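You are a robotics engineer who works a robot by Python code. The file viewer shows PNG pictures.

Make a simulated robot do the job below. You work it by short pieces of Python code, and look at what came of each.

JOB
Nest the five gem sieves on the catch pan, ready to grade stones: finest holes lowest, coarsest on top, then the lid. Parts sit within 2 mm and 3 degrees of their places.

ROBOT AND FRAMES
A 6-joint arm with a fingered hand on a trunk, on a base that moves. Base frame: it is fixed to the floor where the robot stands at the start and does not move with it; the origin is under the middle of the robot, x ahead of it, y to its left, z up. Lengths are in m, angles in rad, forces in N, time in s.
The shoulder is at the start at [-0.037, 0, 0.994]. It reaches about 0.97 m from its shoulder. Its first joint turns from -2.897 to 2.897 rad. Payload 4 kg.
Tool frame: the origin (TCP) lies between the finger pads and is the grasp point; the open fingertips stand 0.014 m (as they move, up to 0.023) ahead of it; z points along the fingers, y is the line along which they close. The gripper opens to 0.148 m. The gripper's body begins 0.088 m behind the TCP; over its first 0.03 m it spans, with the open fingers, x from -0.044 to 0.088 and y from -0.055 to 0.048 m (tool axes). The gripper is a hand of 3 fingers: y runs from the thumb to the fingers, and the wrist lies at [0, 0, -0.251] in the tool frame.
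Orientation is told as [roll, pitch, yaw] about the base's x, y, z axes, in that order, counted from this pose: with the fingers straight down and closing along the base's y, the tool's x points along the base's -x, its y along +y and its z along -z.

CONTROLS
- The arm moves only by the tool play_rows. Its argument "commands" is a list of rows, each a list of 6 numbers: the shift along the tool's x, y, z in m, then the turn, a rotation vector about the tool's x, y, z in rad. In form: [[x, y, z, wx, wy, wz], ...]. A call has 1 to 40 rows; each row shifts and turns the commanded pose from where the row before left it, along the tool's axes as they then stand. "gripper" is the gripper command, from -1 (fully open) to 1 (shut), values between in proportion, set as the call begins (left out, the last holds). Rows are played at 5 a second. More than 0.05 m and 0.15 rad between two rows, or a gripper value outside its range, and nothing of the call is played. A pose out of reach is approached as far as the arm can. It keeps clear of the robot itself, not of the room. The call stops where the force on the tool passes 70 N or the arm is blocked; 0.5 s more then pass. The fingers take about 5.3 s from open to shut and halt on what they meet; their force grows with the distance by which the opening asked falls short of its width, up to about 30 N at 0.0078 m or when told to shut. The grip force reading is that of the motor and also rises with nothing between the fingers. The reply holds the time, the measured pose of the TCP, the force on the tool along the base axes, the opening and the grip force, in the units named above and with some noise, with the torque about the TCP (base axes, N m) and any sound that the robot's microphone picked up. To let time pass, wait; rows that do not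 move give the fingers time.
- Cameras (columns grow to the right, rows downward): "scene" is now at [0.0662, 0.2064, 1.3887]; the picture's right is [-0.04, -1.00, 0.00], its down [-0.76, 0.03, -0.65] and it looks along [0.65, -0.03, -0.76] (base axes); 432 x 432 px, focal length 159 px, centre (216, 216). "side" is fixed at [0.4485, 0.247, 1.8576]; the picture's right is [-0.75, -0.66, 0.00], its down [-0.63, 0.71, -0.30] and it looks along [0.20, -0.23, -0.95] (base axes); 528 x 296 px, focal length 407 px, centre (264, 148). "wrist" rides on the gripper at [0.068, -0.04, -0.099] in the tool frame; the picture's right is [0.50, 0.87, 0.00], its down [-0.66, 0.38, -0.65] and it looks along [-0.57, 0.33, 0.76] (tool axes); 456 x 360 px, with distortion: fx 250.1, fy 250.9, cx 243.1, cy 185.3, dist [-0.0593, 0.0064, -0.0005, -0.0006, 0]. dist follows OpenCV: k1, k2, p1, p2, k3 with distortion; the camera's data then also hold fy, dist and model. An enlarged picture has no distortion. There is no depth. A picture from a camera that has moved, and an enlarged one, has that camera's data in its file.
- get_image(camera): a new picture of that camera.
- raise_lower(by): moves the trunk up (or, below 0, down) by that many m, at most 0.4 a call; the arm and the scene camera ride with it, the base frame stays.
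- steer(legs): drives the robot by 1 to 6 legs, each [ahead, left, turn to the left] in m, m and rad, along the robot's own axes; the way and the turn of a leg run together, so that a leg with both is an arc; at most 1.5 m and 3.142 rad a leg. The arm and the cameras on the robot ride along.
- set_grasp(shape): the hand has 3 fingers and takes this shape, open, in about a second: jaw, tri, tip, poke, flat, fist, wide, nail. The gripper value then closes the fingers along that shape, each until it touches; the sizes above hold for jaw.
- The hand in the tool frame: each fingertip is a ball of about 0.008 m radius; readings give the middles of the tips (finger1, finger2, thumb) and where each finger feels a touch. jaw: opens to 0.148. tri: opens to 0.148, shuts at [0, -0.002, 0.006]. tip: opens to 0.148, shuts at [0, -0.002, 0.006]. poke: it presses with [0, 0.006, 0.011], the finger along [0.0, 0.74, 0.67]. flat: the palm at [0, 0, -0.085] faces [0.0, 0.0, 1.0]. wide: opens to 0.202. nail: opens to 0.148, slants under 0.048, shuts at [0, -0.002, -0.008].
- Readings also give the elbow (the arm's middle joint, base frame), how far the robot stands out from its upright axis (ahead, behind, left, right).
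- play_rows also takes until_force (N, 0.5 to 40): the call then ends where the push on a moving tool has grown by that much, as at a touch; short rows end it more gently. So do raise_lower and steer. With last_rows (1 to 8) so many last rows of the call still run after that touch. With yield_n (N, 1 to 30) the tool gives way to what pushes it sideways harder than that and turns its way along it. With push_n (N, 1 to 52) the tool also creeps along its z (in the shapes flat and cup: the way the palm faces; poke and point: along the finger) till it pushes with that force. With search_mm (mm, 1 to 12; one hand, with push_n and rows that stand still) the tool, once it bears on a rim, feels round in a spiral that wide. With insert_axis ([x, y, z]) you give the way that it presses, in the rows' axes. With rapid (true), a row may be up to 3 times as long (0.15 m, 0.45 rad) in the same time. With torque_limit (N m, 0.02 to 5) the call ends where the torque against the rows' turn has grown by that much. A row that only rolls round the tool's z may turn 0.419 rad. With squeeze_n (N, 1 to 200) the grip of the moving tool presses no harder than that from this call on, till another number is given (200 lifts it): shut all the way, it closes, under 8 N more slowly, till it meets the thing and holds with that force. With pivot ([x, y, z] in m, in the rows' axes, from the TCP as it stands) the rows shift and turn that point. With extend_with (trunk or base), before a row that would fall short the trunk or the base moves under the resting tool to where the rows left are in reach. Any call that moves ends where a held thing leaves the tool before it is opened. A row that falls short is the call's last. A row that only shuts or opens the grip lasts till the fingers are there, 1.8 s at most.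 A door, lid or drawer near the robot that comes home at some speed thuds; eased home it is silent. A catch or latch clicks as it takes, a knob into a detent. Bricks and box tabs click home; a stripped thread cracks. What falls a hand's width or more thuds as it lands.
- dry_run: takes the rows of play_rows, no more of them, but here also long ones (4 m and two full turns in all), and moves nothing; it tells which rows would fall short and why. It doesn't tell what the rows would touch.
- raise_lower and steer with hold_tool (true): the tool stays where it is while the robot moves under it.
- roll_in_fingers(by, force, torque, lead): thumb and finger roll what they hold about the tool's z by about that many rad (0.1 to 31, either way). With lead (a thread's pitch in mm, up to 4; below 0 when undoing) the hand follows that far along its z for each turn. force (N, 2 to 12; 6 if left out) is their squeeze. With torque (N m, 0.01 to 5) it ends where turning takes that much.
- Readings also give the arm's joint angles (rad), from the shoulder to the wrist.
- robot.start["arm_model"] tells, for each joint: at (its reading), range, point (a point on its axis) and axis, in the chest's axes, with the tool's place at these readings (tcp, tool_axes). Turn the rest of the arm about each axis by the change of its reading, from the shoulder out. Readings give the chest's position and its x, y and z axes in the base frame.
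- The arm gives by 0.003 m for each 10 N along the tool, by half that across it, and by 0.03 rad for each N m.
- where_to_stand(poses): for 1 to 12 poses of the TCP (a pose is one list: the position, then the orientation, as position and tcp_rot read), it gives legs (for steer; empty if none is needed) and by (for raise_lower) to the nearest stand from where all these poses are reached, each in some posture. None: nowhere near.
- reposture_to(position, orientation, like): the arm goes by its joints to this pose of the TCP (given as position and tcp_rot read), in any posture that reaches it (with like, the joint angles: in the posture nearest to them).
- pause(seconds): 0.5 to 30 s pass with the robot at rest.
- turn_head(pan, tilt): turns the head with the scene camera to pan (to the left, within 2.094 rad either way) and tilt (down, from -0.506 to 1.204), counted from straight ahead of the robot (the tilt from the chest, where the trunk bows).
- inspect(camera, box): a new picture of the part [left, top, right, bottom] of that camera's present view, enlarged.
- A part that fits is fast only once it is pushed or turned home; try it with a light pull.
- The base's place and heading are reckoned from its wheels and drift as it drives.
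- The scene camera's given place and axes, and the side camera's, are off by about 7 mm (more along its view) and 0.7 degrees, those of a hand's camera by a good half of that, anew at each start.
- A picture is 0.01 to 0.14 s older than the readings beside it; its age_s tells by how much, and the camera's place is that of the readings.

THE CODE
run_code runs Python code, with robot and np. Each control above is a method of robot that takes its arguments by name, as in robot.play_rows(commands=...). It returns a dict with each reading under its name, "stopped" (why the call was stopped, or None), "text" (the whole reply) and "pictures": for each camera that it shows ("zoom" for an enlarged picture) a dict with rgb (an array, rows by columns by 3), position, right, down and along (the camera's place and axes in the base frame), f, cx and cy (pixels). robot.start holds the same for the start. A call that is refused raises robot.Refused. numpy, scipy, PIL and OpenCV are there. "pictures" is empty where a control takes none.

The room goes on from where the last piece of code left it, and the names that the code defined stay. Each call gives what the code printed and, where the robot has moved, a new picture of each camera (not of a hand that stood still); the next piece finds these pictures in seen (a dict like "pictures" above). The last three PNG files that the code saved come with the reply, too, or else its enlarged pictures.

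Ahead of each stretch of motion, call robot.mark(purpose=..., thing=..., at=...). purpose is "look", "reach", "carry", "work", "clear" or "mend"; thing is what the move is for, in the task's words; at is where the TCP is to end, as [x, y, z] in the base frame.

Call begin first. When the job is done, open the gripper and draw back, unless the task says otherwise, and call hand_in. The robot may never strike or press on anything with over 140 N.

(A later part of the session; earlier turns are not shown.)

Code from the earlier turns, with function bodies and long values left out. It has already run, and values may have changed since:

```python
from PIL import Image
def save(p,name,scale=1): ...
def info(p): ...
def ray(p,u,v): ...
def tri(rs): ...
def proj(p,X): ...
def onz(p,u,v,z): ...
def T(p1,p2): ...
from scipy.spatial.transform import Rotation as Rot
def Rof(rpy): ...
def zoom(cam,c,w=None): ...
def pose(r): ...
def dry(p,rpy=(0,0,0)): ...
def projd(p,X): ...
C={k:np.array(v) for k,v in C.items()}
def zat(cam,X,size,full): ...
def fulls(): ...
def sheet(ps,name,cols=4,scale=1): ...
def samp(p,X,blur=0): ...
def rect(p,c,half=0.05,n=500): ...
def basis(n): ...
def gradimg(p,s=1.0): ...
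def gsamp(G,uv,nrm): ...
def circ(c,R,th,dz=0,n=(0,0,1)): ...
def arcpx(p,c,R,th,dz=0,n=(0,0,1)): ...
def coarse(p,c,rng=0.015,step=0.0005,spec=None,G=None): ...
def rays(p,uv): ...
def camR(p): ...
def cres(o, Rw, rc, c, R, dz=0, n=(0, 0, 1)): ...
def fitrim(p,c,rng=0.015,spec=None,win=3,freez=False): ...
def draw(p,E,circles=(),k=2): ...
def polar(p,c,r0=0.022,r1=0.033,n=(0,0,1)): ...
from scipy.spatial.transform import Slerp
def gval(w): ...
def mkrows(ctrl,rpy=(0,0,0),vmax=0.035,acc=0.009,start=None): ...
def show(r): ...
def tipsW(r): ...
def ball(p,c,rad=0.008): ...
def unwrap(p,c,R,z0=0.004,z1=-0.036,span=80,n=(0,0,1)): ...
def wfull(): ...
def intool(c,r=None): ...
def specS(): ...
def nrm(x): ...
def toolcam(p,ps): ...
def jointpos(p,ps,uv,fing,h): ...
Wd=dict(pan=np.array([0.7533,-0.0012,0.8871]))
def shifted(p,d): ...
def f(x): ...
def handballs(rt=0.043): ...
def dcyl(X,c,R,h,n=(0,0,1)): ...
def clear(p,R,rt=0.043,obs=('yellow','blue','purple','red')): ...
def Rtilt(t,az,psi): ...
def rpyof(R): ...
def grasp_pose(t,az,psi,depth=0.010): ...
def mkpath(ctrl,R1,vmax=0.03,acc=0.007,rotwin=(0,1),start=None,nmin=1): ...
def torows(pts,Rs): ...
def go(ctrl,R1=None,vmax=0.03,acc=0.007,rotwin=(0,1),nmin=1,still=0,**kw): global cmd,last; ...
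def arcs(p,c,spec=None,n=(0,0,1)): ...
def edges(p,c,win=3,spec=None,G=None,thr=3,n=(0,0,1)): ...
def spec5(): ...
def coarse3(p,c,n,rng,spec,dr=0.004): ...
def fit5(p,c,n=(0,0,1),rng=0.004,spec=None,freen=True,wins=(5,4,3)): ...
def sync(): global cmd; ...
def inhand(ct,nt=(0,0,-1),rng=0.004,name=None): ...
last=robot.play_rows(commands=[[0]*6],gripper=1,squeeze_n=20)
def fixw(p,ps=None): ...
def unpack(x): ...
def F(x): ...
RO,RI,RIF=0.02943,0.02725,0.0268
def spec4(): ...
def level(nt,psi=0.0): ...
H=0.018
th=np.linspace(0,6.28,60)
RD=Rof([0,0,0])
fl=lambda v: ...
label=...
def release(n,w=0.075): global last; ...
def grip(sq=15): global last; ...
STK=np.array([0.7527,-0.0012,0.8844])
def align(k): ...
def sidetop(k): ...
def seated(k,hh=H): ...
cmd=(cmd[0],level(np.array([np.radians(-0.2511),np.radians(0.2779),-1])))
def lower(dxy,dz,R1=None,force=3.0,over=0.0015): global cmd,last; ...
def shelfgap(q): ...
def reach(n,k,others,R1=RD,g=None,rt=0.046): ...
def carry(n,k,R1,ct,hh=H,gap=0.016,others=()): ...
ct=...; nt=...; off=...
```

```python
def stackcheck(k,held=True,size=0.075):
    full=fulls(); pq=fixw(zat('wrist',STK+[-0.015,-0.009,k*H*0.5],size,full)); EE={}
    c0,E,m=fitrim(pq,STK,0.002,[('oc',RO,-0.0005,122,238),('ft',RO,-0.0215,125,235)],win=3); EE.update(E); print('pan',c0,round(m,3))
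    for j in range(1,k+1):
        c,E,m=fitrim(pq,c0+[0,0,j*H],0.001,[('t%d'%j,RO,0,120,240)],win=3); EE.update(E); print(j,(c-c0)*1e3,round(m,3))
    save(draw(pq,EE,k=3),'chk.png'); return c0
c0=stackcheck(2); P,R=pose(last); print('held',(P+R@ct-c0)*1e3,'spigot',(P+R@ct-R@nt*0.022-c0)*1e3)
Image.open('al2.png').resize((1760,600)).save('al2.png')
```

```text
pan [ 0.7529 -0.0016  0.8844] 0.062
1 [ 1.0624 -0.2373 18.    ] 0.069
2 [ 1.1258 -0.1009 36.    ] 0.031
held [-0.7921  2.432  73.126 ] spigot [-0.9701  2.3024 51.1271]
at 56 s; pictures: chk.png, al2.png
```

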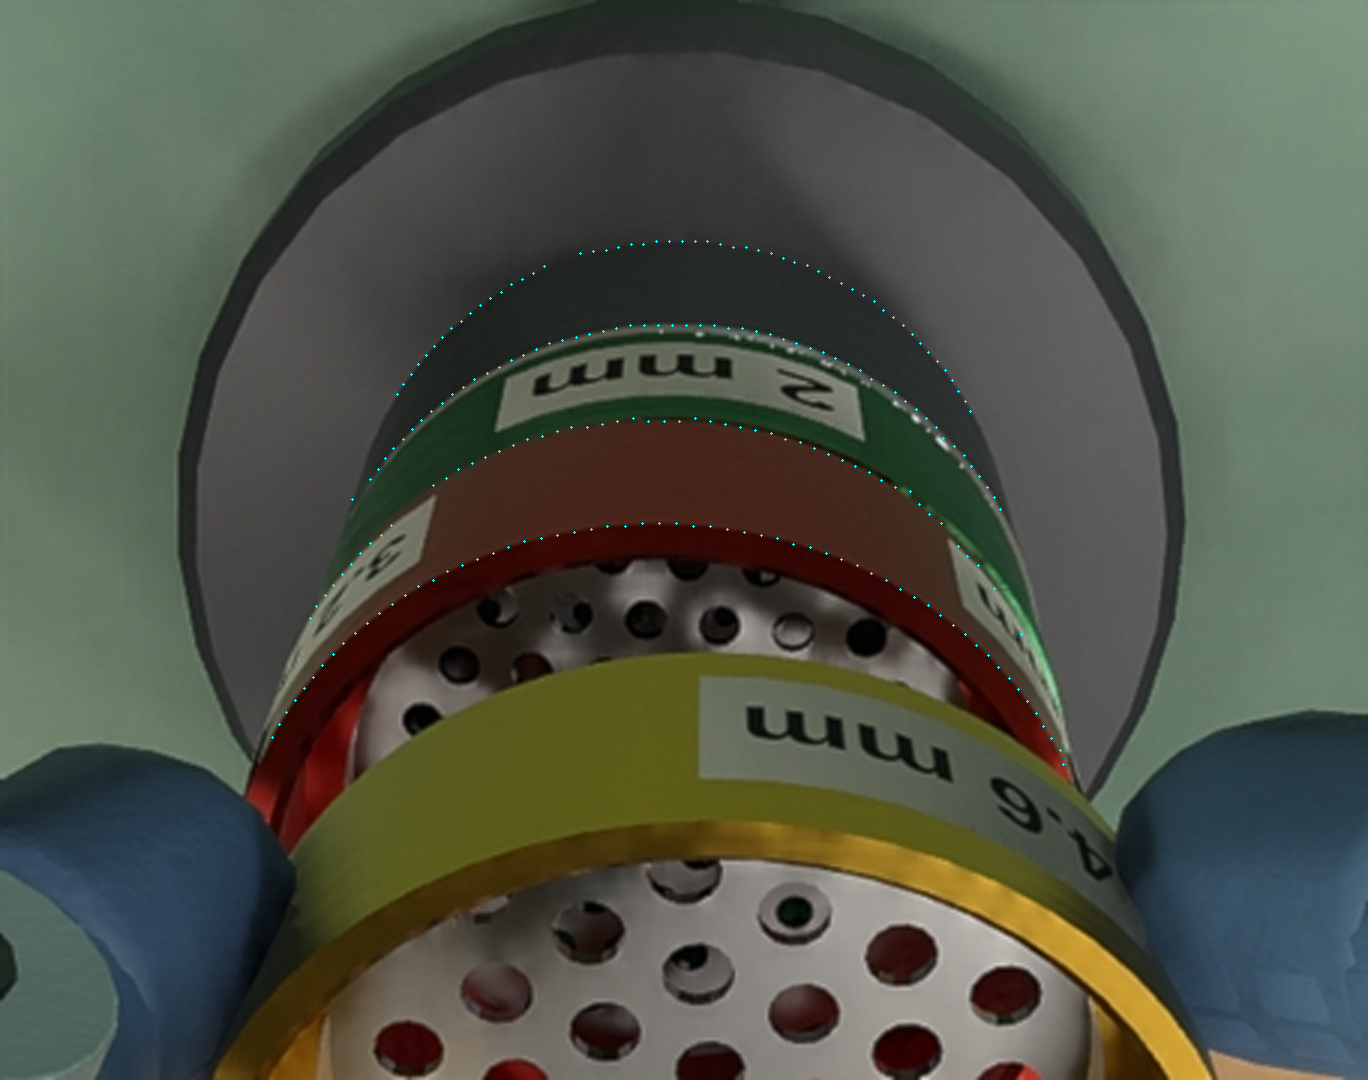

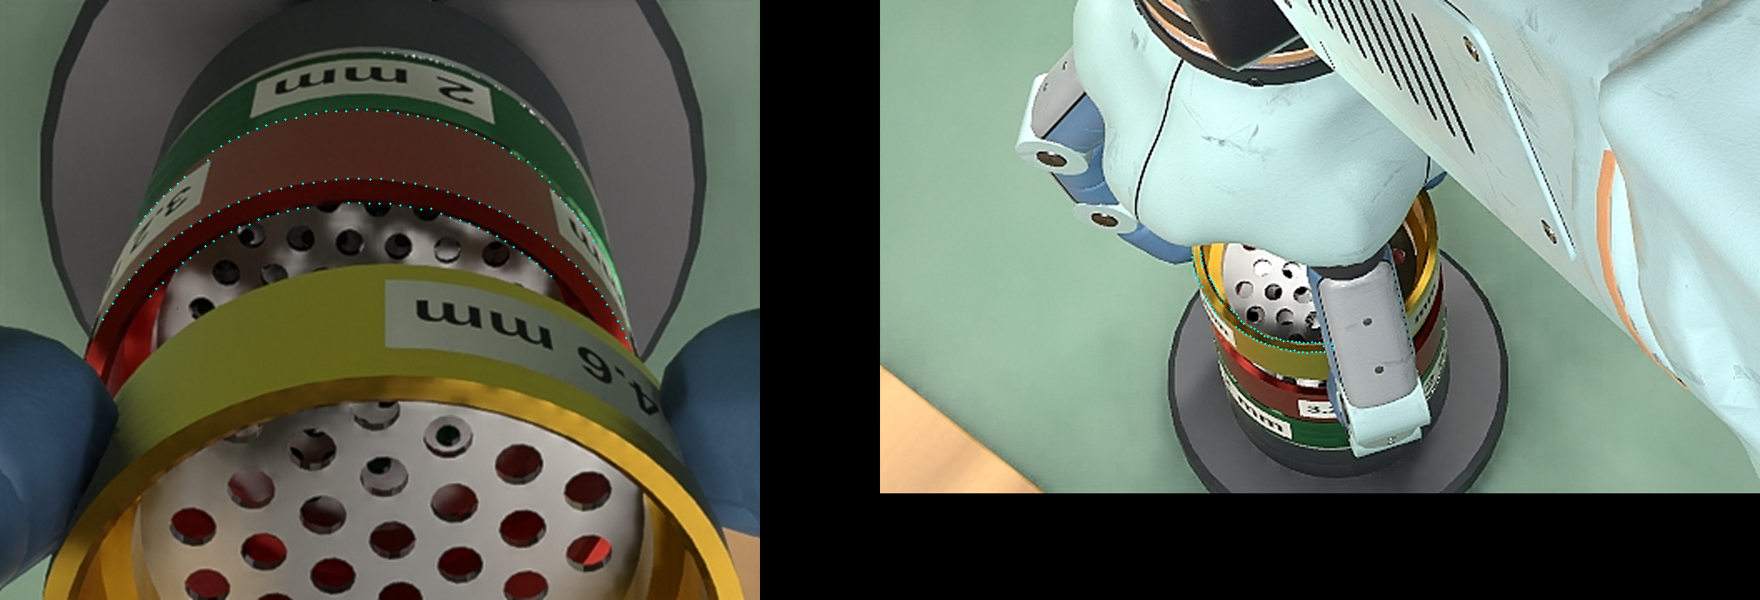

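```python
lower([0.0012,-0.0023],-off[2]-H)
ct,nt=inhand(ct,nt,0.003); seated(2); c0=stackcheck(3)
```

```text
time_s: 58.9 | position: [0.7543, -0.001, 0.9319] | tcp_rot: [-0.008, 0.003, -0.005] | force: [1.0, -0.9, 1.3] | wrist_torque: [0.02, -0.03, -0.02] | width: 0.0548 | gripper_force: 15.0 | fingertips: [[0.0313, 0.0166, 0.005], [-0.0298, 0.0166, 0.0065], [0.0, -0.0342, 0.005]] | touch: [[0.0257, 0.0142, 0.005], [-0.0249, 0.0158, 0.0057], [0.0007, -0.0285, 0.0046]] | joint angles: [0.246, 0.625, 0.0, 1.492, 0.031, 0.894, -1.836] | elbow: [0.4717, 0.0795, 1.3689] | joints allow a turn about the tool's z of: [4.712, -1.047] | chest position: [0.165, 0.142, 1.1264] | stops so far: 1 | stopped in row 10: the force on the tool changed by as much as was asked; the commanded pose now lies on the row's line, as far along as the tool got
went down 18.9 of 19.1
in hand [ 0.6352  1.0527 -6.7886] tilt deg [ 0.0012 -0.3219] res 0.041
held rim [0.7537 0.0001 0.9387] [0.003  0.0024 1.    ] gap mm 0.3
pan [ 0.7527 -0.0005  0.8844] 0.066
1 [ 0.664   0.5012 18.    ] 0.045
2 [ 1.1034  0.6638 36.    ] 0.031
3 [ 1.1629  0.7772 54.    ] 0.05
at 59 s; pictures: scene, wrist, side, seat2.png, seat2s.png, chk.png
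```

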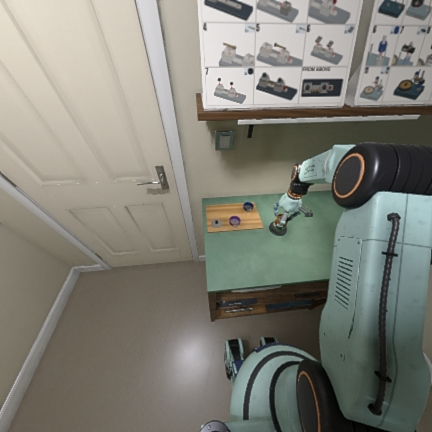

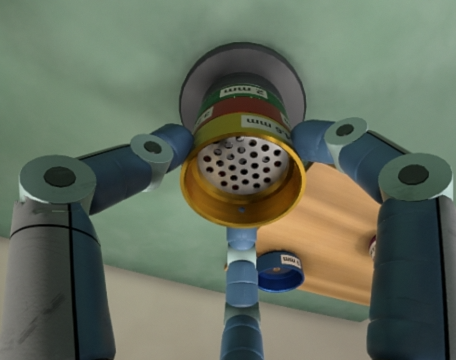

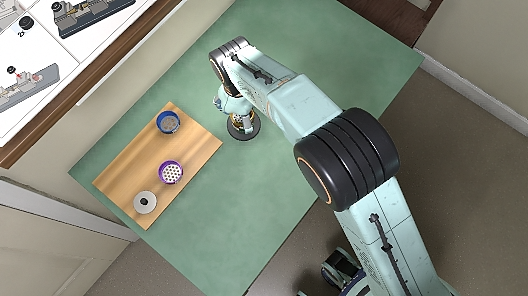

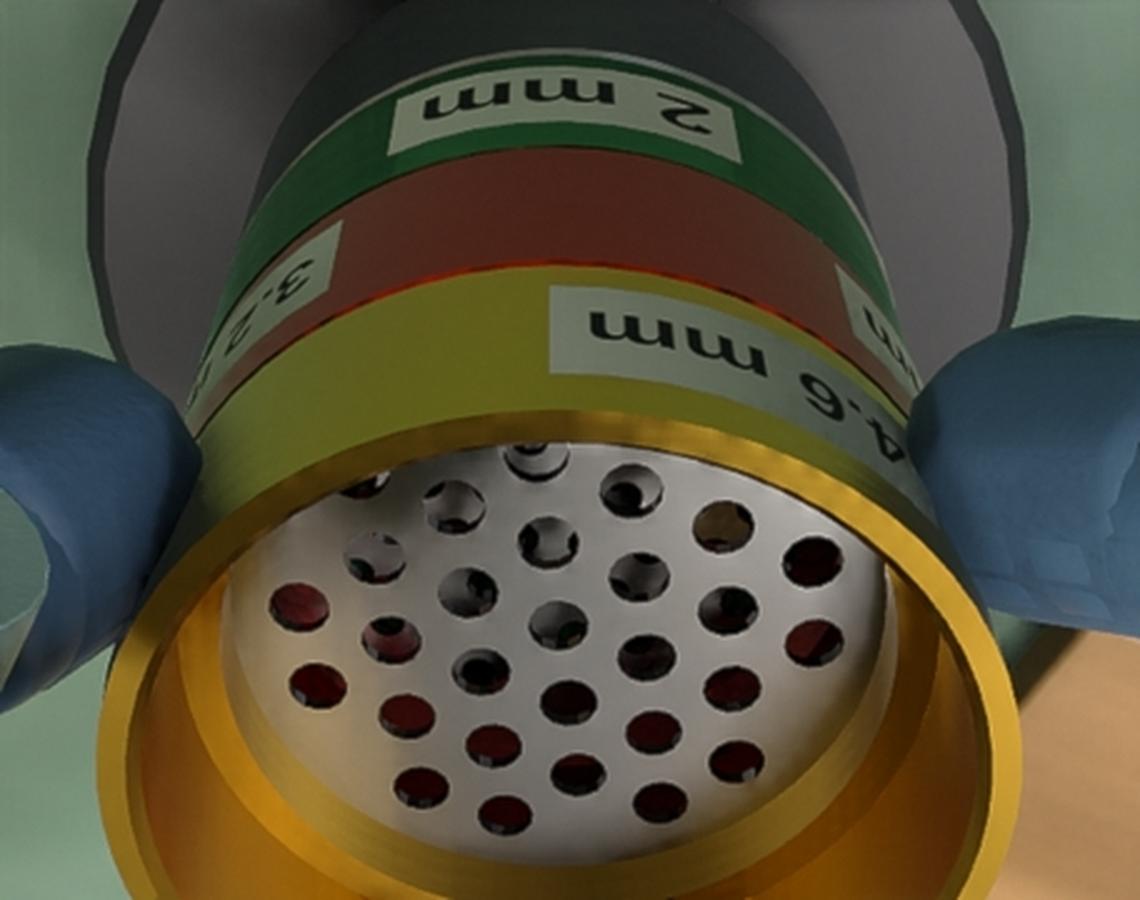

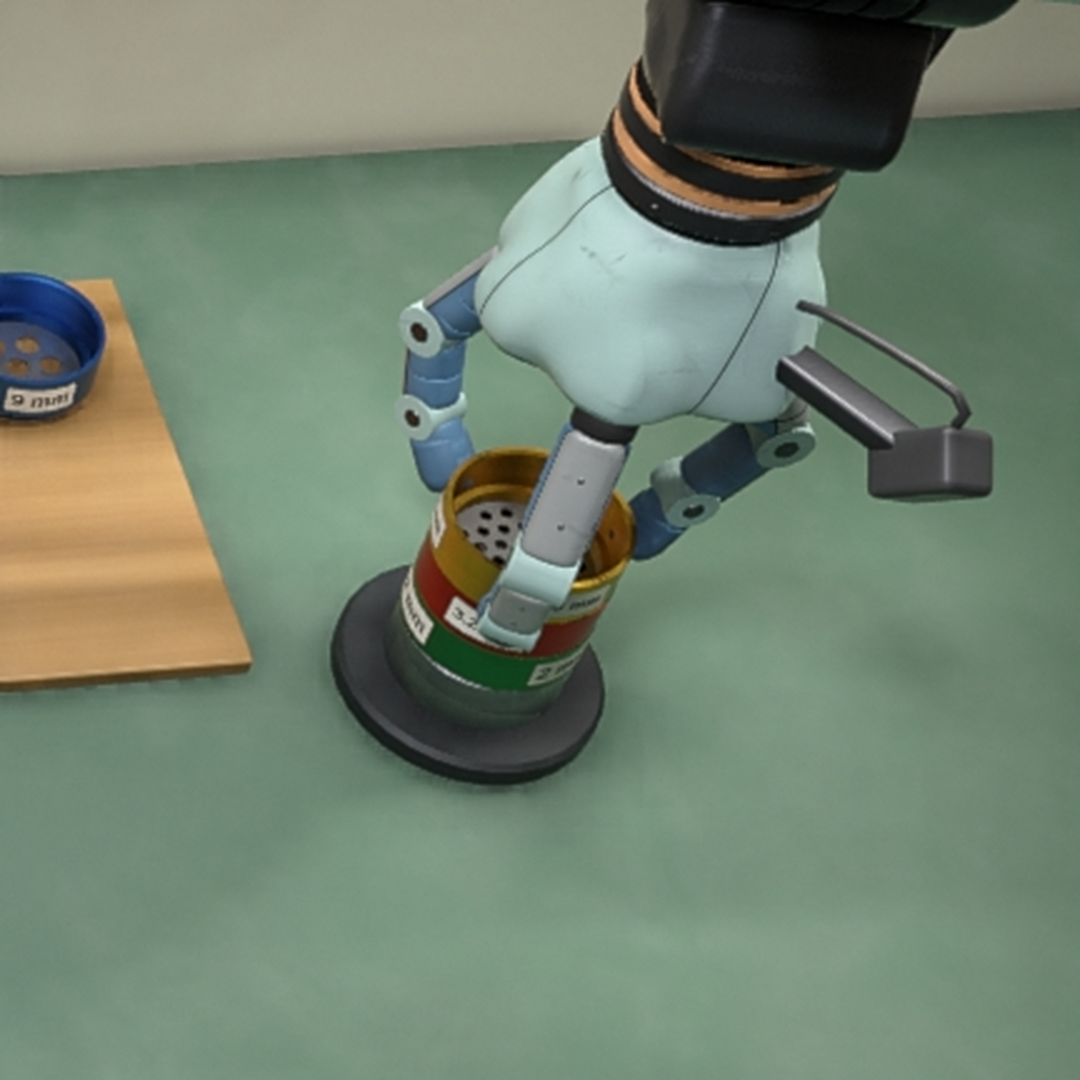

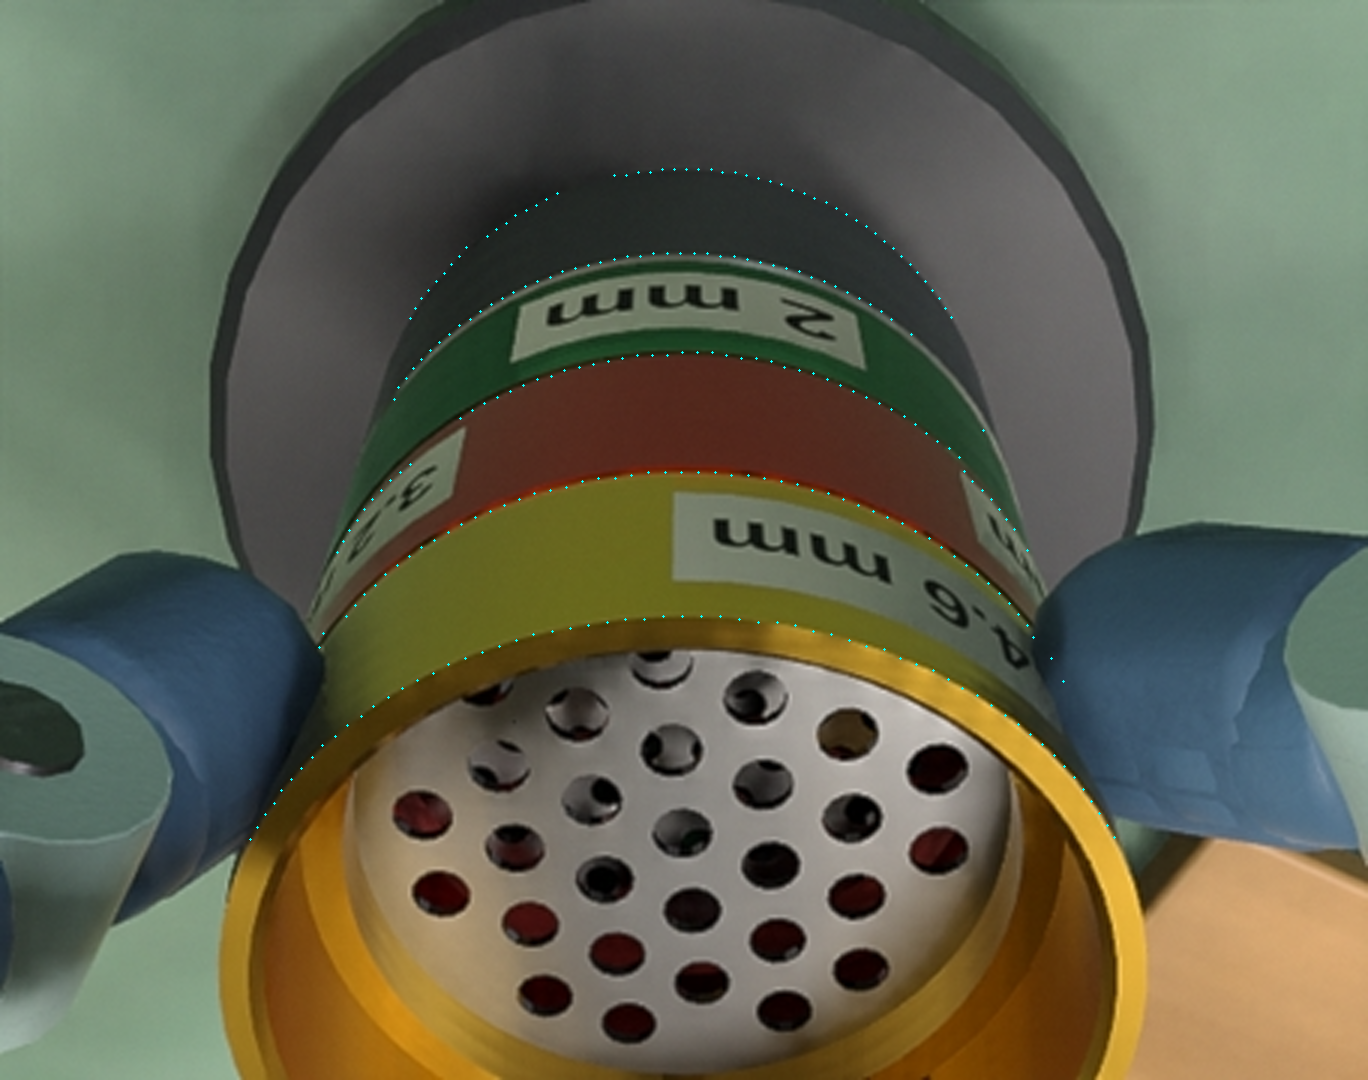

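```python
release('yellow',0.074)
assert last['width']>0.07
sync()
reach('purple',3,['blue','purple'],g=Wd['purple']+[-0.0005,0,-0.0048])
ct,nt=inhand(intool(Wd['purple']),(0,0,-1),0.004,'y.png')
save(sidetop(3),'top3.png',2)
full=fulls(); lid0=C['lid']+[0.002,0.004,0.002]
pL=fixw(zat('wrist',lid0,0.08,full)); save(pL,'lid.png',2.5)
```

```text
time_s: 60.0 | position: [0.7543, -0.001, 0.9317] | tcp_rot: [-0.01, 0.005, -0.005] | force: [-1.0, 0.1, -0.1] | mean force: [-0.05, -0.2, 0.76] | wrist_torque: [0.01, 0.02, 0.0] | width: 0.074 | gripper_force: 0.1 | fingertips: [[0.0387, 0.0221, 0.0063], [-0.039, 0.0235, 0.0062], [-0.0006, -0.0449, 0.0061]] | joint angles: [0.246, 0.627, 0.0, 1.492, 0.031, 0.894, -1.834] | elbow: [0.4716, 0.0803, 1.3696] | joints allow a turn about the tool's z of: [4.712, -1.047] | chest position: [0.1651, 0.142, 1.1264] | stops so far: 1
gaps: stack 6.8 others 7.6 shelf 47.6
time_s: 63.6 | position: [0.7983, 0.2168, 0.8769] | tcp_rot: [-0.004, 0.003, -0.005] | force: [0.5, 0.7, -0.5] | wrist_torque: [0.0, -0.01, 0.01] | width: 0.074 | gripper_force: 0.0 | fingertips: [[0.0387, 0.0221, 0.0063], [-0.039, 0.0235, 0.0062], [-0.0006, -0.0449, 0.0061]] | joint angles: [-0.133, 0.785, 0.0, 1.349, -0.026, 0.876, -1.422] | elbow: [0.513, 0.1786, 1.3213] | joints allow a turn about the tool's z of: [4.363, -1.571] | chest position: [0.165, 0.142, 1.1264] | stops so far: 1
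   meas-cmd [ 1.0445 -1.5264 -1.3347] [-0.004  0.003 -0.005]
in hand [ 1.9776  1.8135 -5.7032] tilt deg [ 0.1916 -0.1956] res 0.046
top rim off the pan axis (mm) [1.2381 0.0649] 0.146
at 64 s; pictures: scene, wrist, side, y.png, top3.png, lid.png
```

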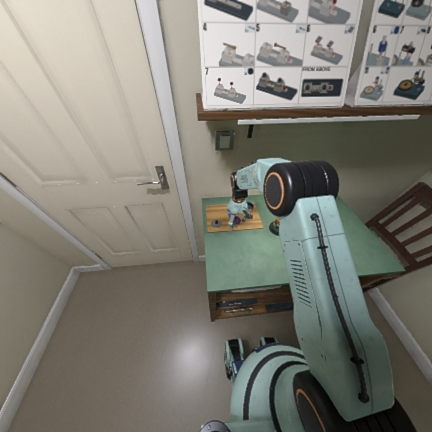

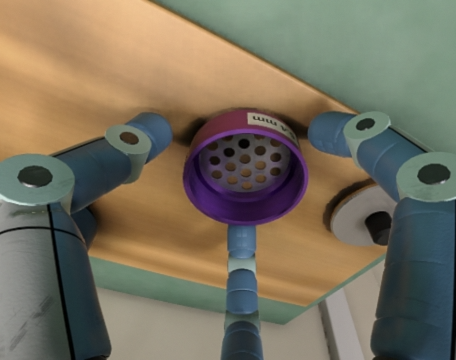

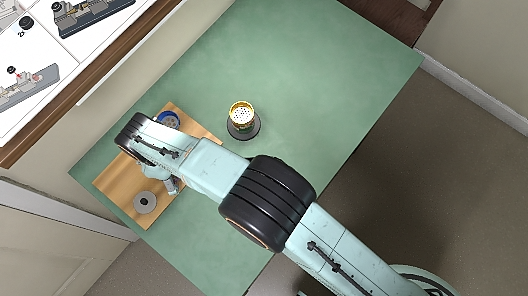

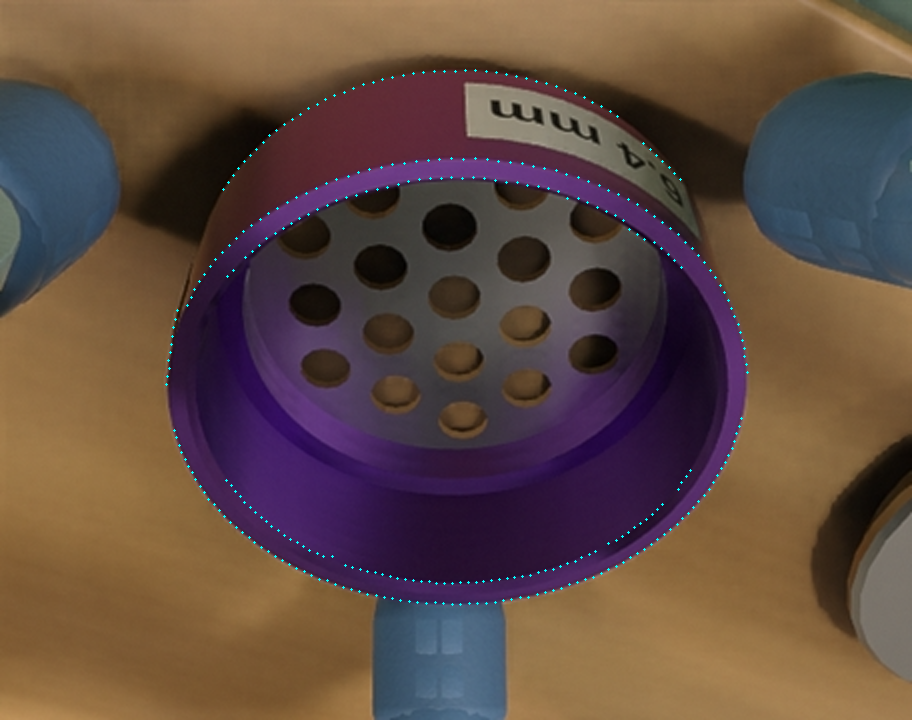

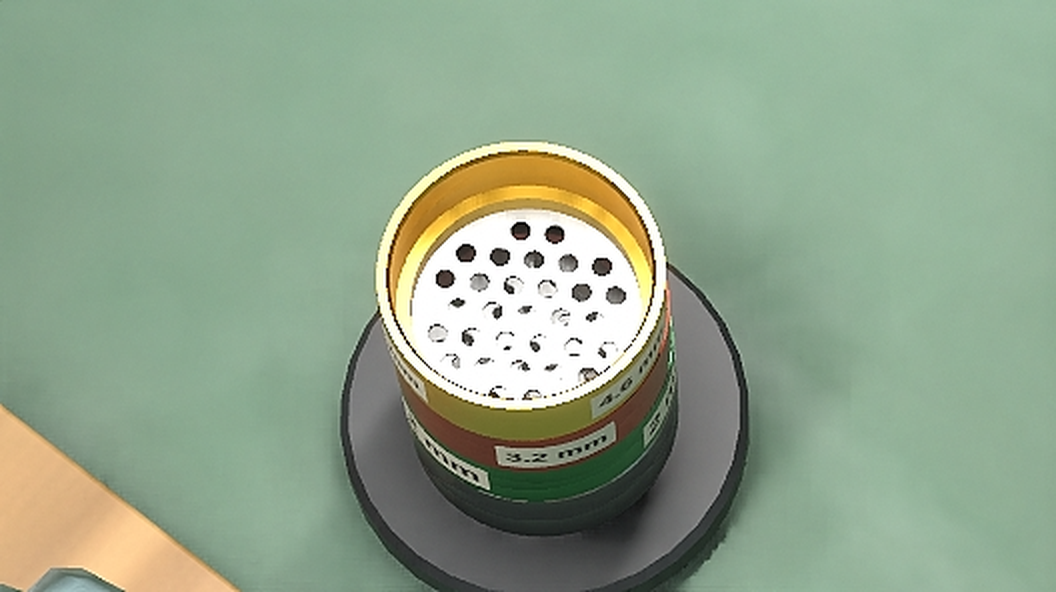

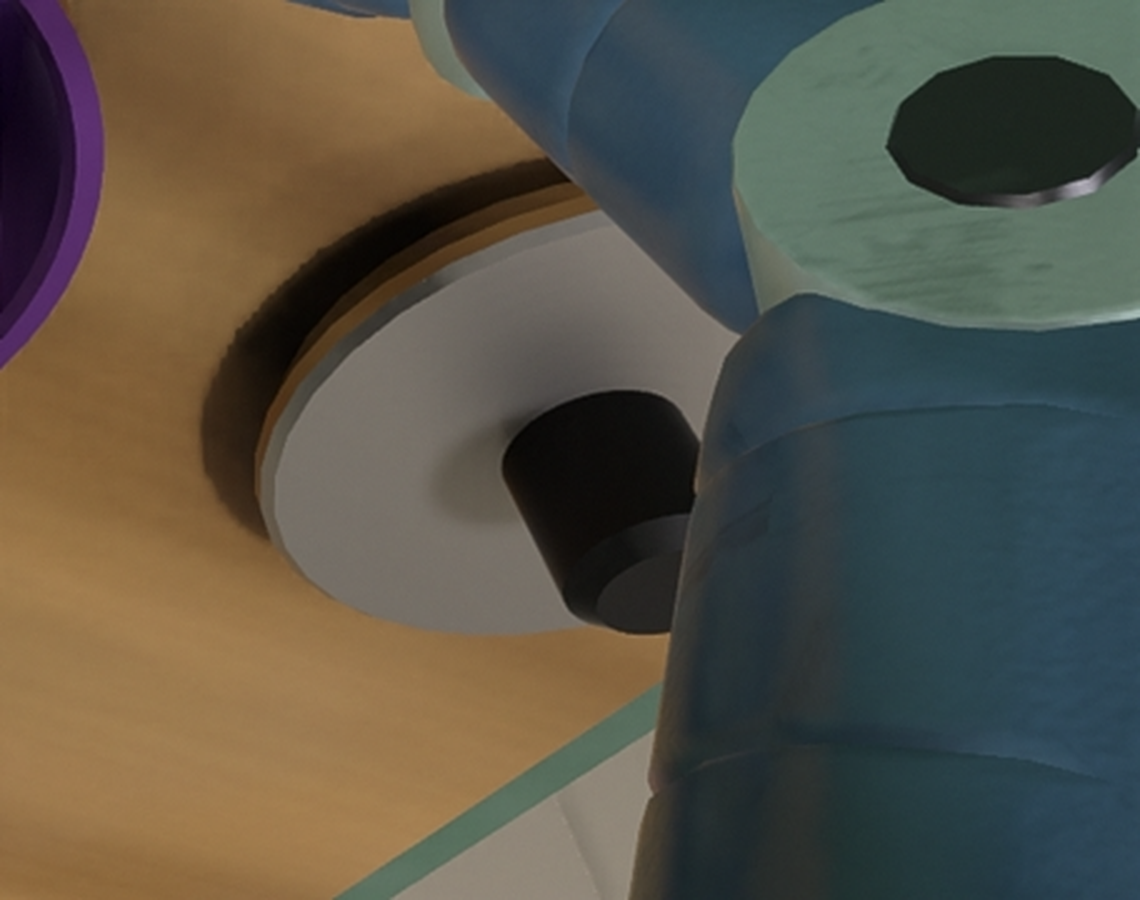

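```python
def report(k,hh=H):
    c0=stackcheck(k); P,R=pose(last); sp=P+R@ct-R@nt*(hh+0.004)-c0; print('spigot from pan axis',sp*1e3); return sp
grip(15); ct,nt=inhand(ct,nt,0.003)
assert -0.009<ct[2]<-0.003 and last['gripper_force']>10
carry('purple',3,RD,ct,gap=0.015,others=['blue'])
if not last['stopped']:
    ct,nt=inhand(ct,nt,0.003); off=align(3); sp=report(3)
```

```text
time_s: 65.0 | position: [0.7983, 0.2168, 0.8769] | tcp_rot: [-0.004, 0.003, -0.005] | force: [0.5, 0.0, -0.6] | mean force: [-0.07, -0.07, 0.08] | wrist_torque: [0.0, 0.0, 0.01] | width: 0.0549 | gripper_force: 15.0 | fingertips: [[0.0296, 0.0163, 0.005], [-0.0292, 0.0172, 0.0043], [-0.0001, -0.034, 0.0049]] | touch: [[0.0263, 0.0143, 0.0057], [-0.0258, 0.0138, 0.0057], [-0.0003, -0.0295, 0.0049]] | joint angles: [-0.133, 0.785, 0.0, 1.351, -0.026, 0.876, -1.422] | elbow: [0.5134, 0.1758, 1.3215] | joints allow a turn about the tool's z of: [4.363, -1.571] | chest position: [0.1651, 0.142, 1.1264] | stops so far: 1
in hand [ 0.2811  0.8759 -6.2761] tilt deg [ 0.189  -0.2511] res 0.046
gaps: stack 10.0 others 60.5 shelf 51.7 top z 0.975
time_s: 68.5 | position: [0.7517, -0.0025, 0.9658] | tcp_rot: [0.0, 0.002, -0.007] | force: [0.5, -0.5, -0.1] | wrist_torque: [-0.02, -0.02, -0.02] | width: 0.0548 | gripper_force: 15.5 | fingertips: [[0.0296, 0.0163, 0.005], [-0.0292, 0.0172, 0.0043], [-0.0001, -0.034, 0.0049]] | touch: [[0.0263, 0.015, 0.0052], [-0.0259, 0.0146, 0.0053], [-0.0001, -0.0287, 0.0056]] | joint angles: [0.257, 0.574, 0.0, 1.48, 0.038, 0.96, -1.845] | elbow: [0.4614, 0.0802, 1.3839] | joints allow a turn about the tool's z of: [4.712, -1.047] | chest position: [0.1651, 0.1421, 1.1264] | stops so far: 1
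   meas-cmd [-1.2811 -0.4241 -0.3239] [ 0.     0.002 -0.007]
in hand [ 0.2524  0.8331 -6.3381] tilt deg [ 0.1196 -0.2832] res 0.044
wrist: lower rim [0.7538 0.0004 0.9384] 0.038 offset [  2.3606   2.0273 -33.7386] n [-0.0001 -0.0049  1.    ]
side offset to pan axis [1.2159 2.1537] 0.112
pan [ 0.7528 -0.0001  0.8844] 0.04
1 [ 0.5392  0.4001 18.    ] 0.126
2 [ 1.007   0.4841 36.    ] 0.029
3 [ 1.0638  0.5023 54.    ] 0.029
spigot from pan axis [-1.3153 -1.4486 65.7388]
at 69 s; pictures: scene, wrist, side, chk.png
```

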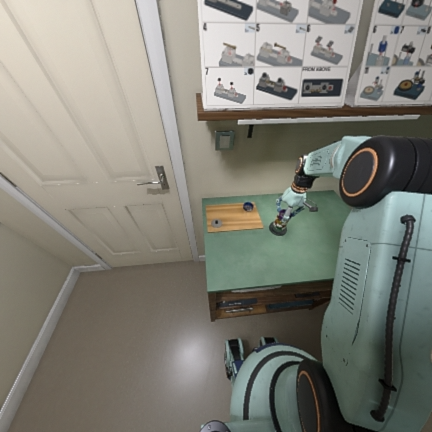

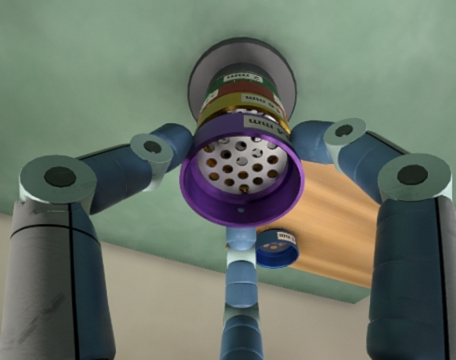

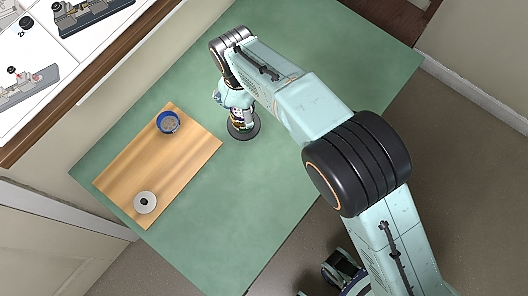

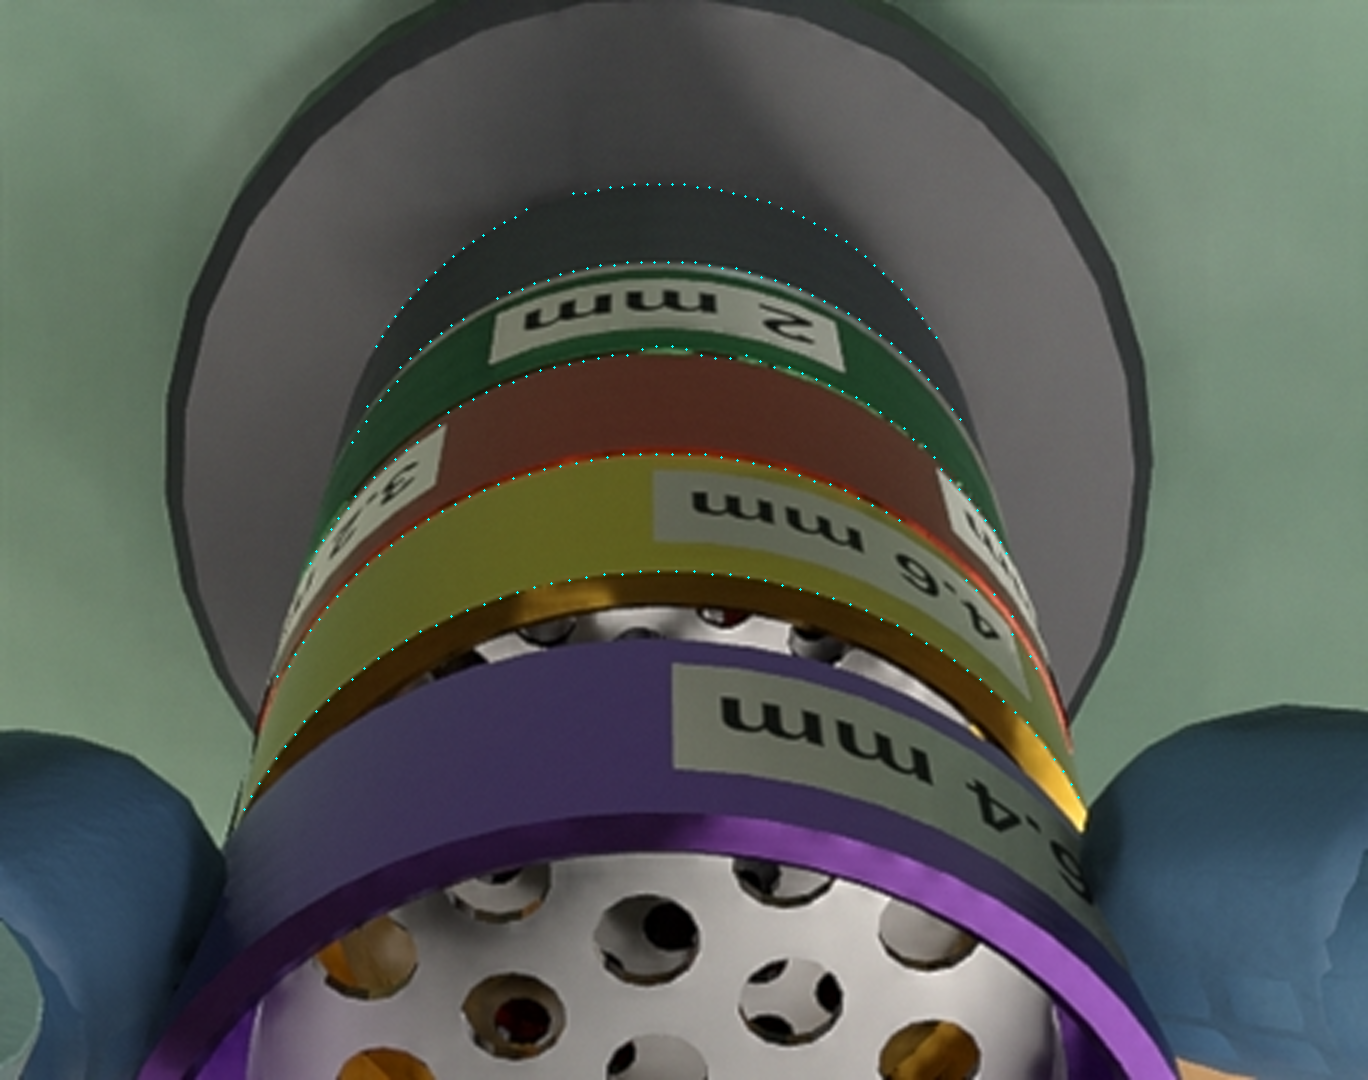

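```python
lower([0.0013,0.0017],-off[2]-H)
ct,nt=inhand(ct,nt,0.003); seated(3); c0=stackcheck(4,size=0.08)
```

```text
time_s: 70.8 | position: [0.7545, -0.0005, 0.9506] | tcp_rot: [-0.003, 0.002, -0.005] | force: [-0.3, -0.6, 0.4] | wrist_torque: [-0.03, 0.01, -0.01] | width: 0.0547 | gripper_force: 14.9 | fingertips: [[0.0296, 0.0163, 0.005], [-0.0292, 0.0172, 0.0043], [-0.0001, -0.034, 0.0049]] | touch: [[0.0263, 0.0147, 0.0047], [-0.0257, 0.015, 0.0059], [0.0002, -0.0288, 0.005]] | joint angles: [0.248, 0.599, 0.0, 1.482, 0.037, 0.932, -1.838] | elbow: [0.4639, 0.0783, 1.3764] | joints allow a turn about the tool's z of: [4.712, -1.047] | chest position: [0.165, 0.142, 1.1264] | stops so far: 1 | stopped in row 9: the force on the tool changed by as much as was asked; the commanded pose now lies on the row's line, as far along as the tool got
went down 15.2 of 15.7
in hand [ 0.4547  0.743  -6.598 ] tilt deg [-0.1117 -0.0347] res 0.061
held rim [0.7541 0.0003 0.9572] [0.004  0.0024 1.    ] gap mm 0.8
pan [ 0.7529 -0.0009  0.8844] 0.051
1 [ 0.8103  0.6142 18.    ] 0.067
2 [ 1.2625  0.8892 36.    ] 0.042
3 [ 1.2919  0.9604 54.    ] 0.059
4 [-0.0771 -0.057  72.    ] 0.044
at 71 s; pictures: scene, wrist, side, seat3.png, seat3s.png, chk.png
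```

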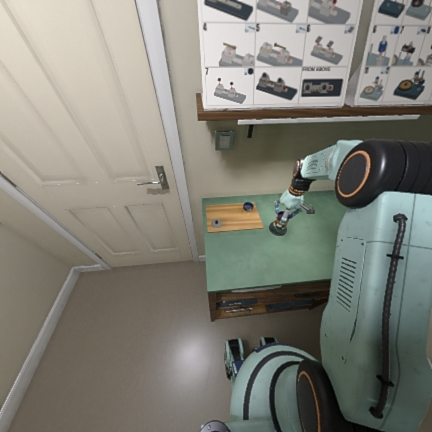

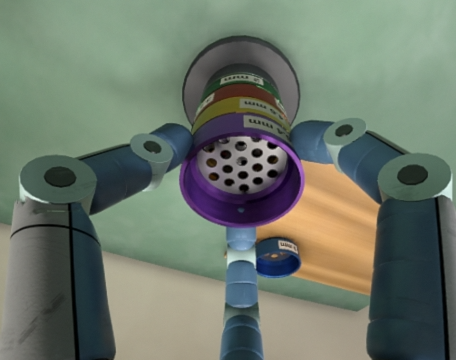

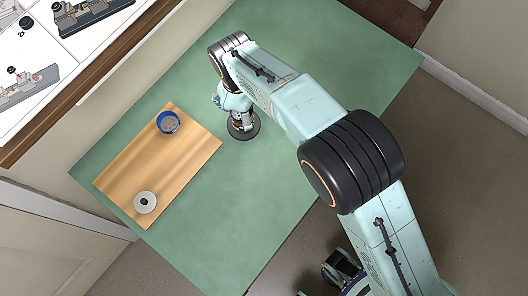

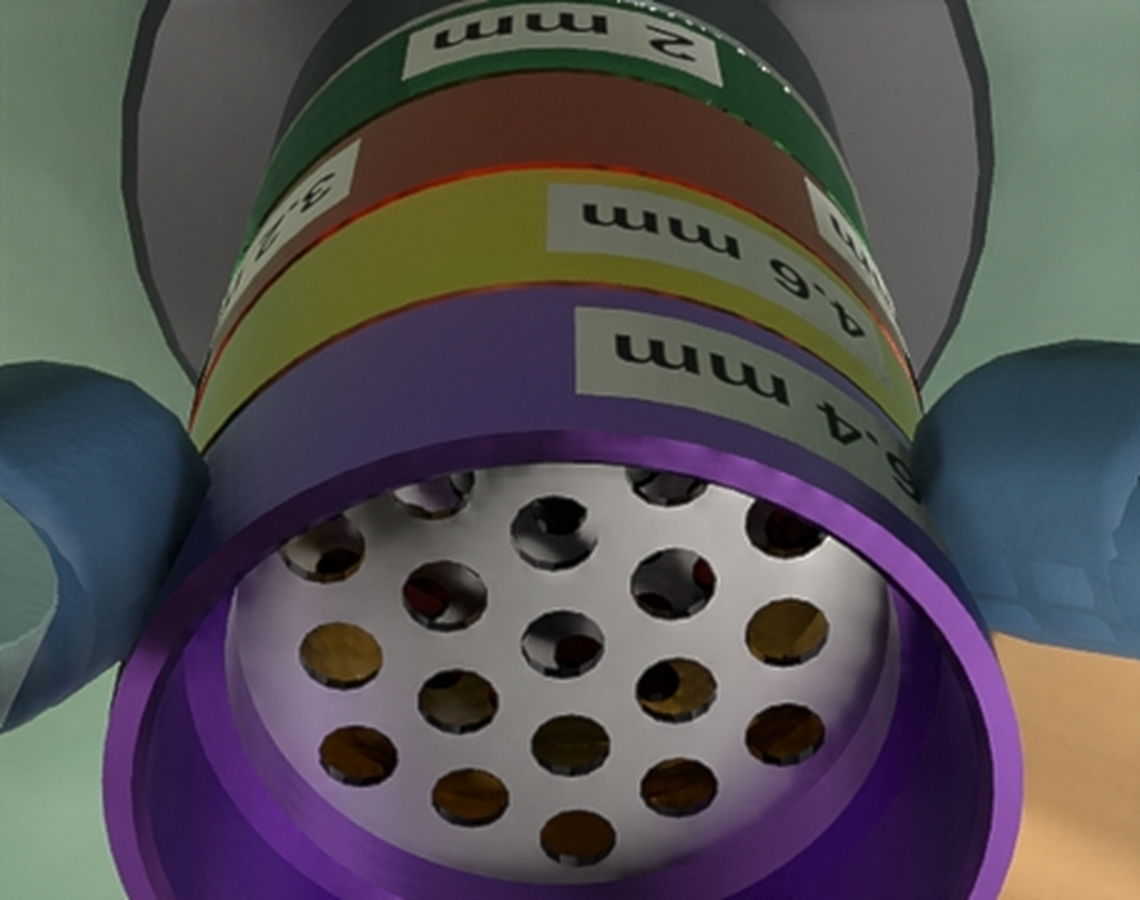

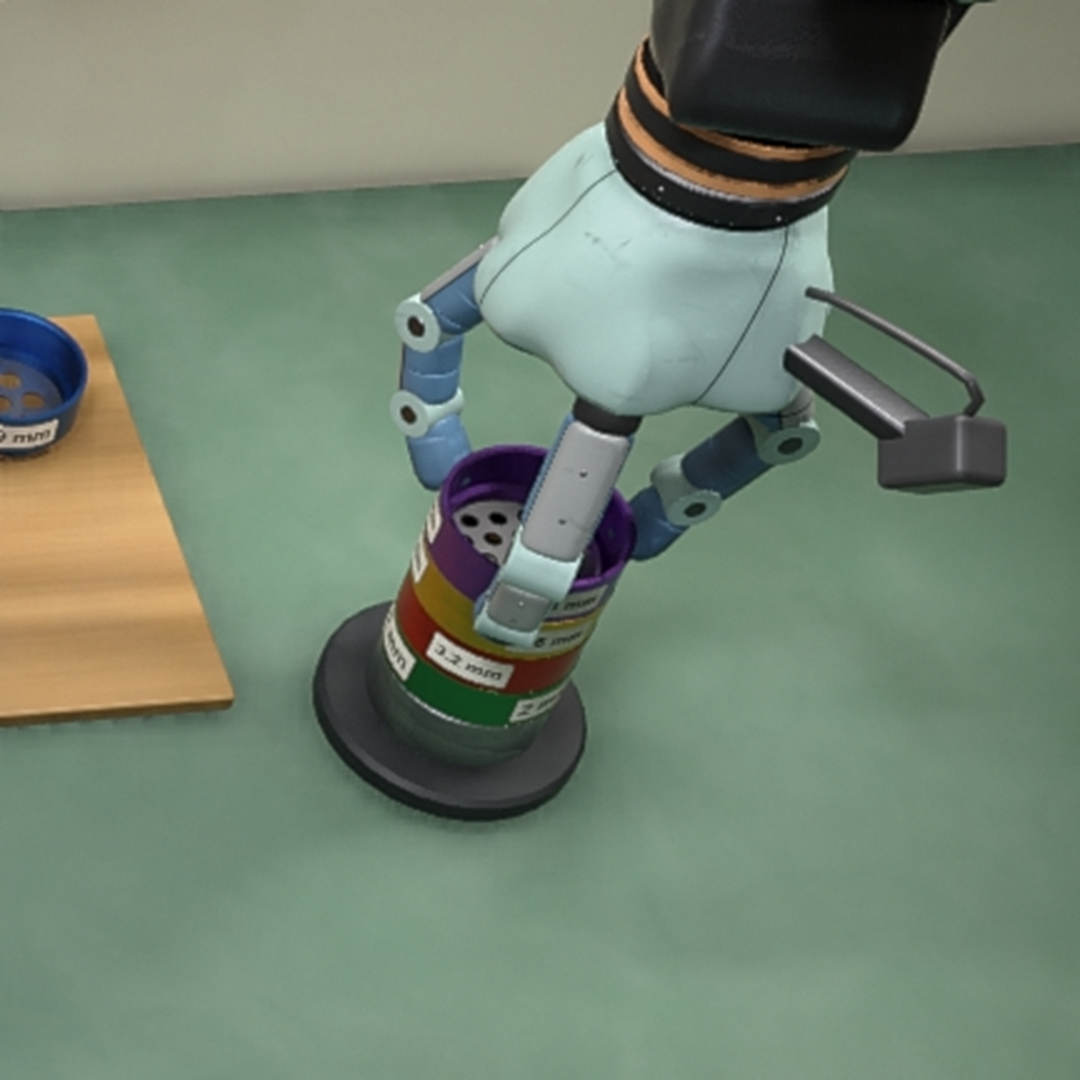

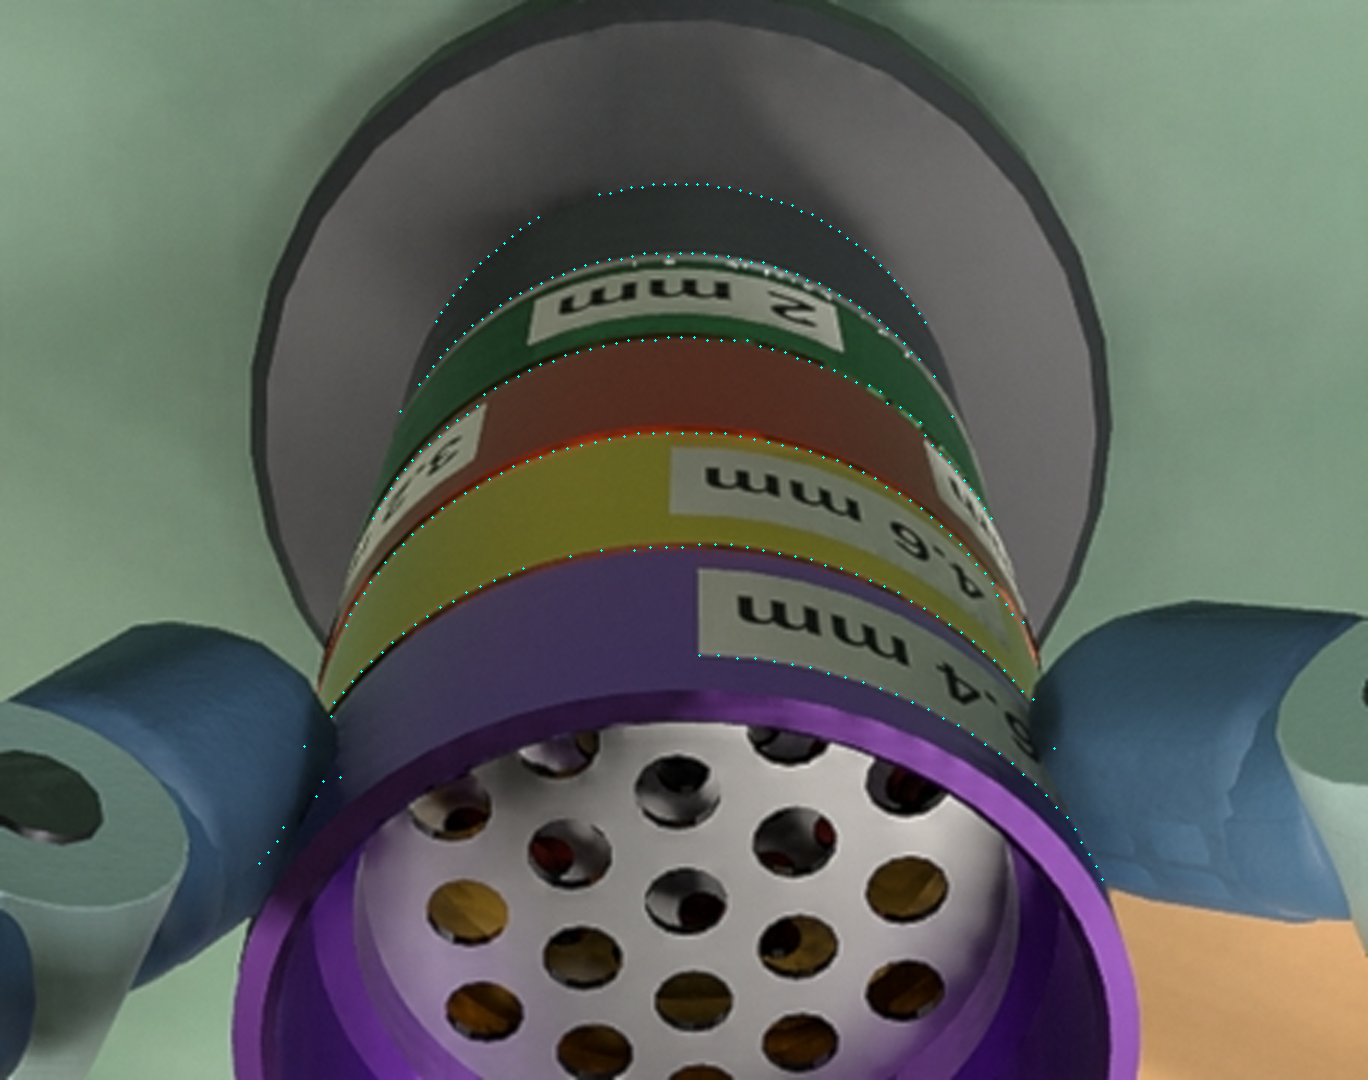

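```python
def stackcheck(k,size=0.08):
    full=fulls(); pq=fixw(zat('wrist',STK+[-0.015,-0.009,k*H*0.5],size,full)); EE={}
    c0,E,m=fitrim(pq,STK,0.002,[('oc',RO,-0.0005,122,238),('ft',RO,-0.0215,125,235)],win=3); EE.update(E); print('pan',c0,round(m,3)); c=c0
    for j in range(1,k+1):
        sp_=[('t%d'%j,RO,0,120,240)]+([('i',RI,0,130,230)] if j==k else [])
        c,E,m=fitrim(pq,c+[0,0,H],0.001 if j in(1,k) else 0.0005,sp_,win=3); EE.update(E); print(j,(c-c0)*1e3,round(m,3))
    save(draw(pq,EE,k=3),'chk.png'); return c0
robot.mark(purpose='carry',thing='6.4 mm sieve (purple): centre it on the stack',at=fl(cmd[0]+[-0.0012,-0.001,-0.0004]))
go([cmd[0]+[-0.0012,-0.001,-0.0004]],None,0.001,0.001)
c0=stackcheck(4)
```

```text
time_s: 71.7 | position: [0.7533, -0.002, 0.95] | tcp_rot: [-0.005, 0.004, -0.007] | force: [-0.1, -0.2, 0.3] | wrist_torque: [-0.03, 0.04, 0.02] | width: 0.0545 | gripper_force: 14.9 | fingertips: [[0.0298, 0.0184, 0.0041], [-0.0297, 0.0165, 0.0059], [-0.0001, -0.034, 0.0049]] | touch: [[0.0253, 0.0152, 0.0051], [-0.0262, 0.0154, 0.0056], [-0.0002, -0.0291, 0.0047]] | joint angles: [0.253, 0.597, 0.0, 1.485, 0.037, 0.932, -1.841] | elbow: [0.4639, 0.0783, 1.3764] | joints allow a turn about the tool's z of: [4.712, -1.047] | chest position: [0.1651, 0.142, 1.1264] | stops so far: 1
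   meas-cmd [ 0.2189 -0.6241 -0.2   ] [-0.005  0.004 -0.007]
pan [ 0.7527 -0.0008  0.8844] 0.048
1 [ 0.6422  0.3984 18.    ] 0.08
2 [ 0.8052 -0.1151 36.    ] 0.114
3 [ 0.4803 -0.1901 54.    ] 0.027
4 [ 0.4356 -0.1112 72.    ] 0.052
at 72 s; pictures: scene, wrist, side, chk.png
```

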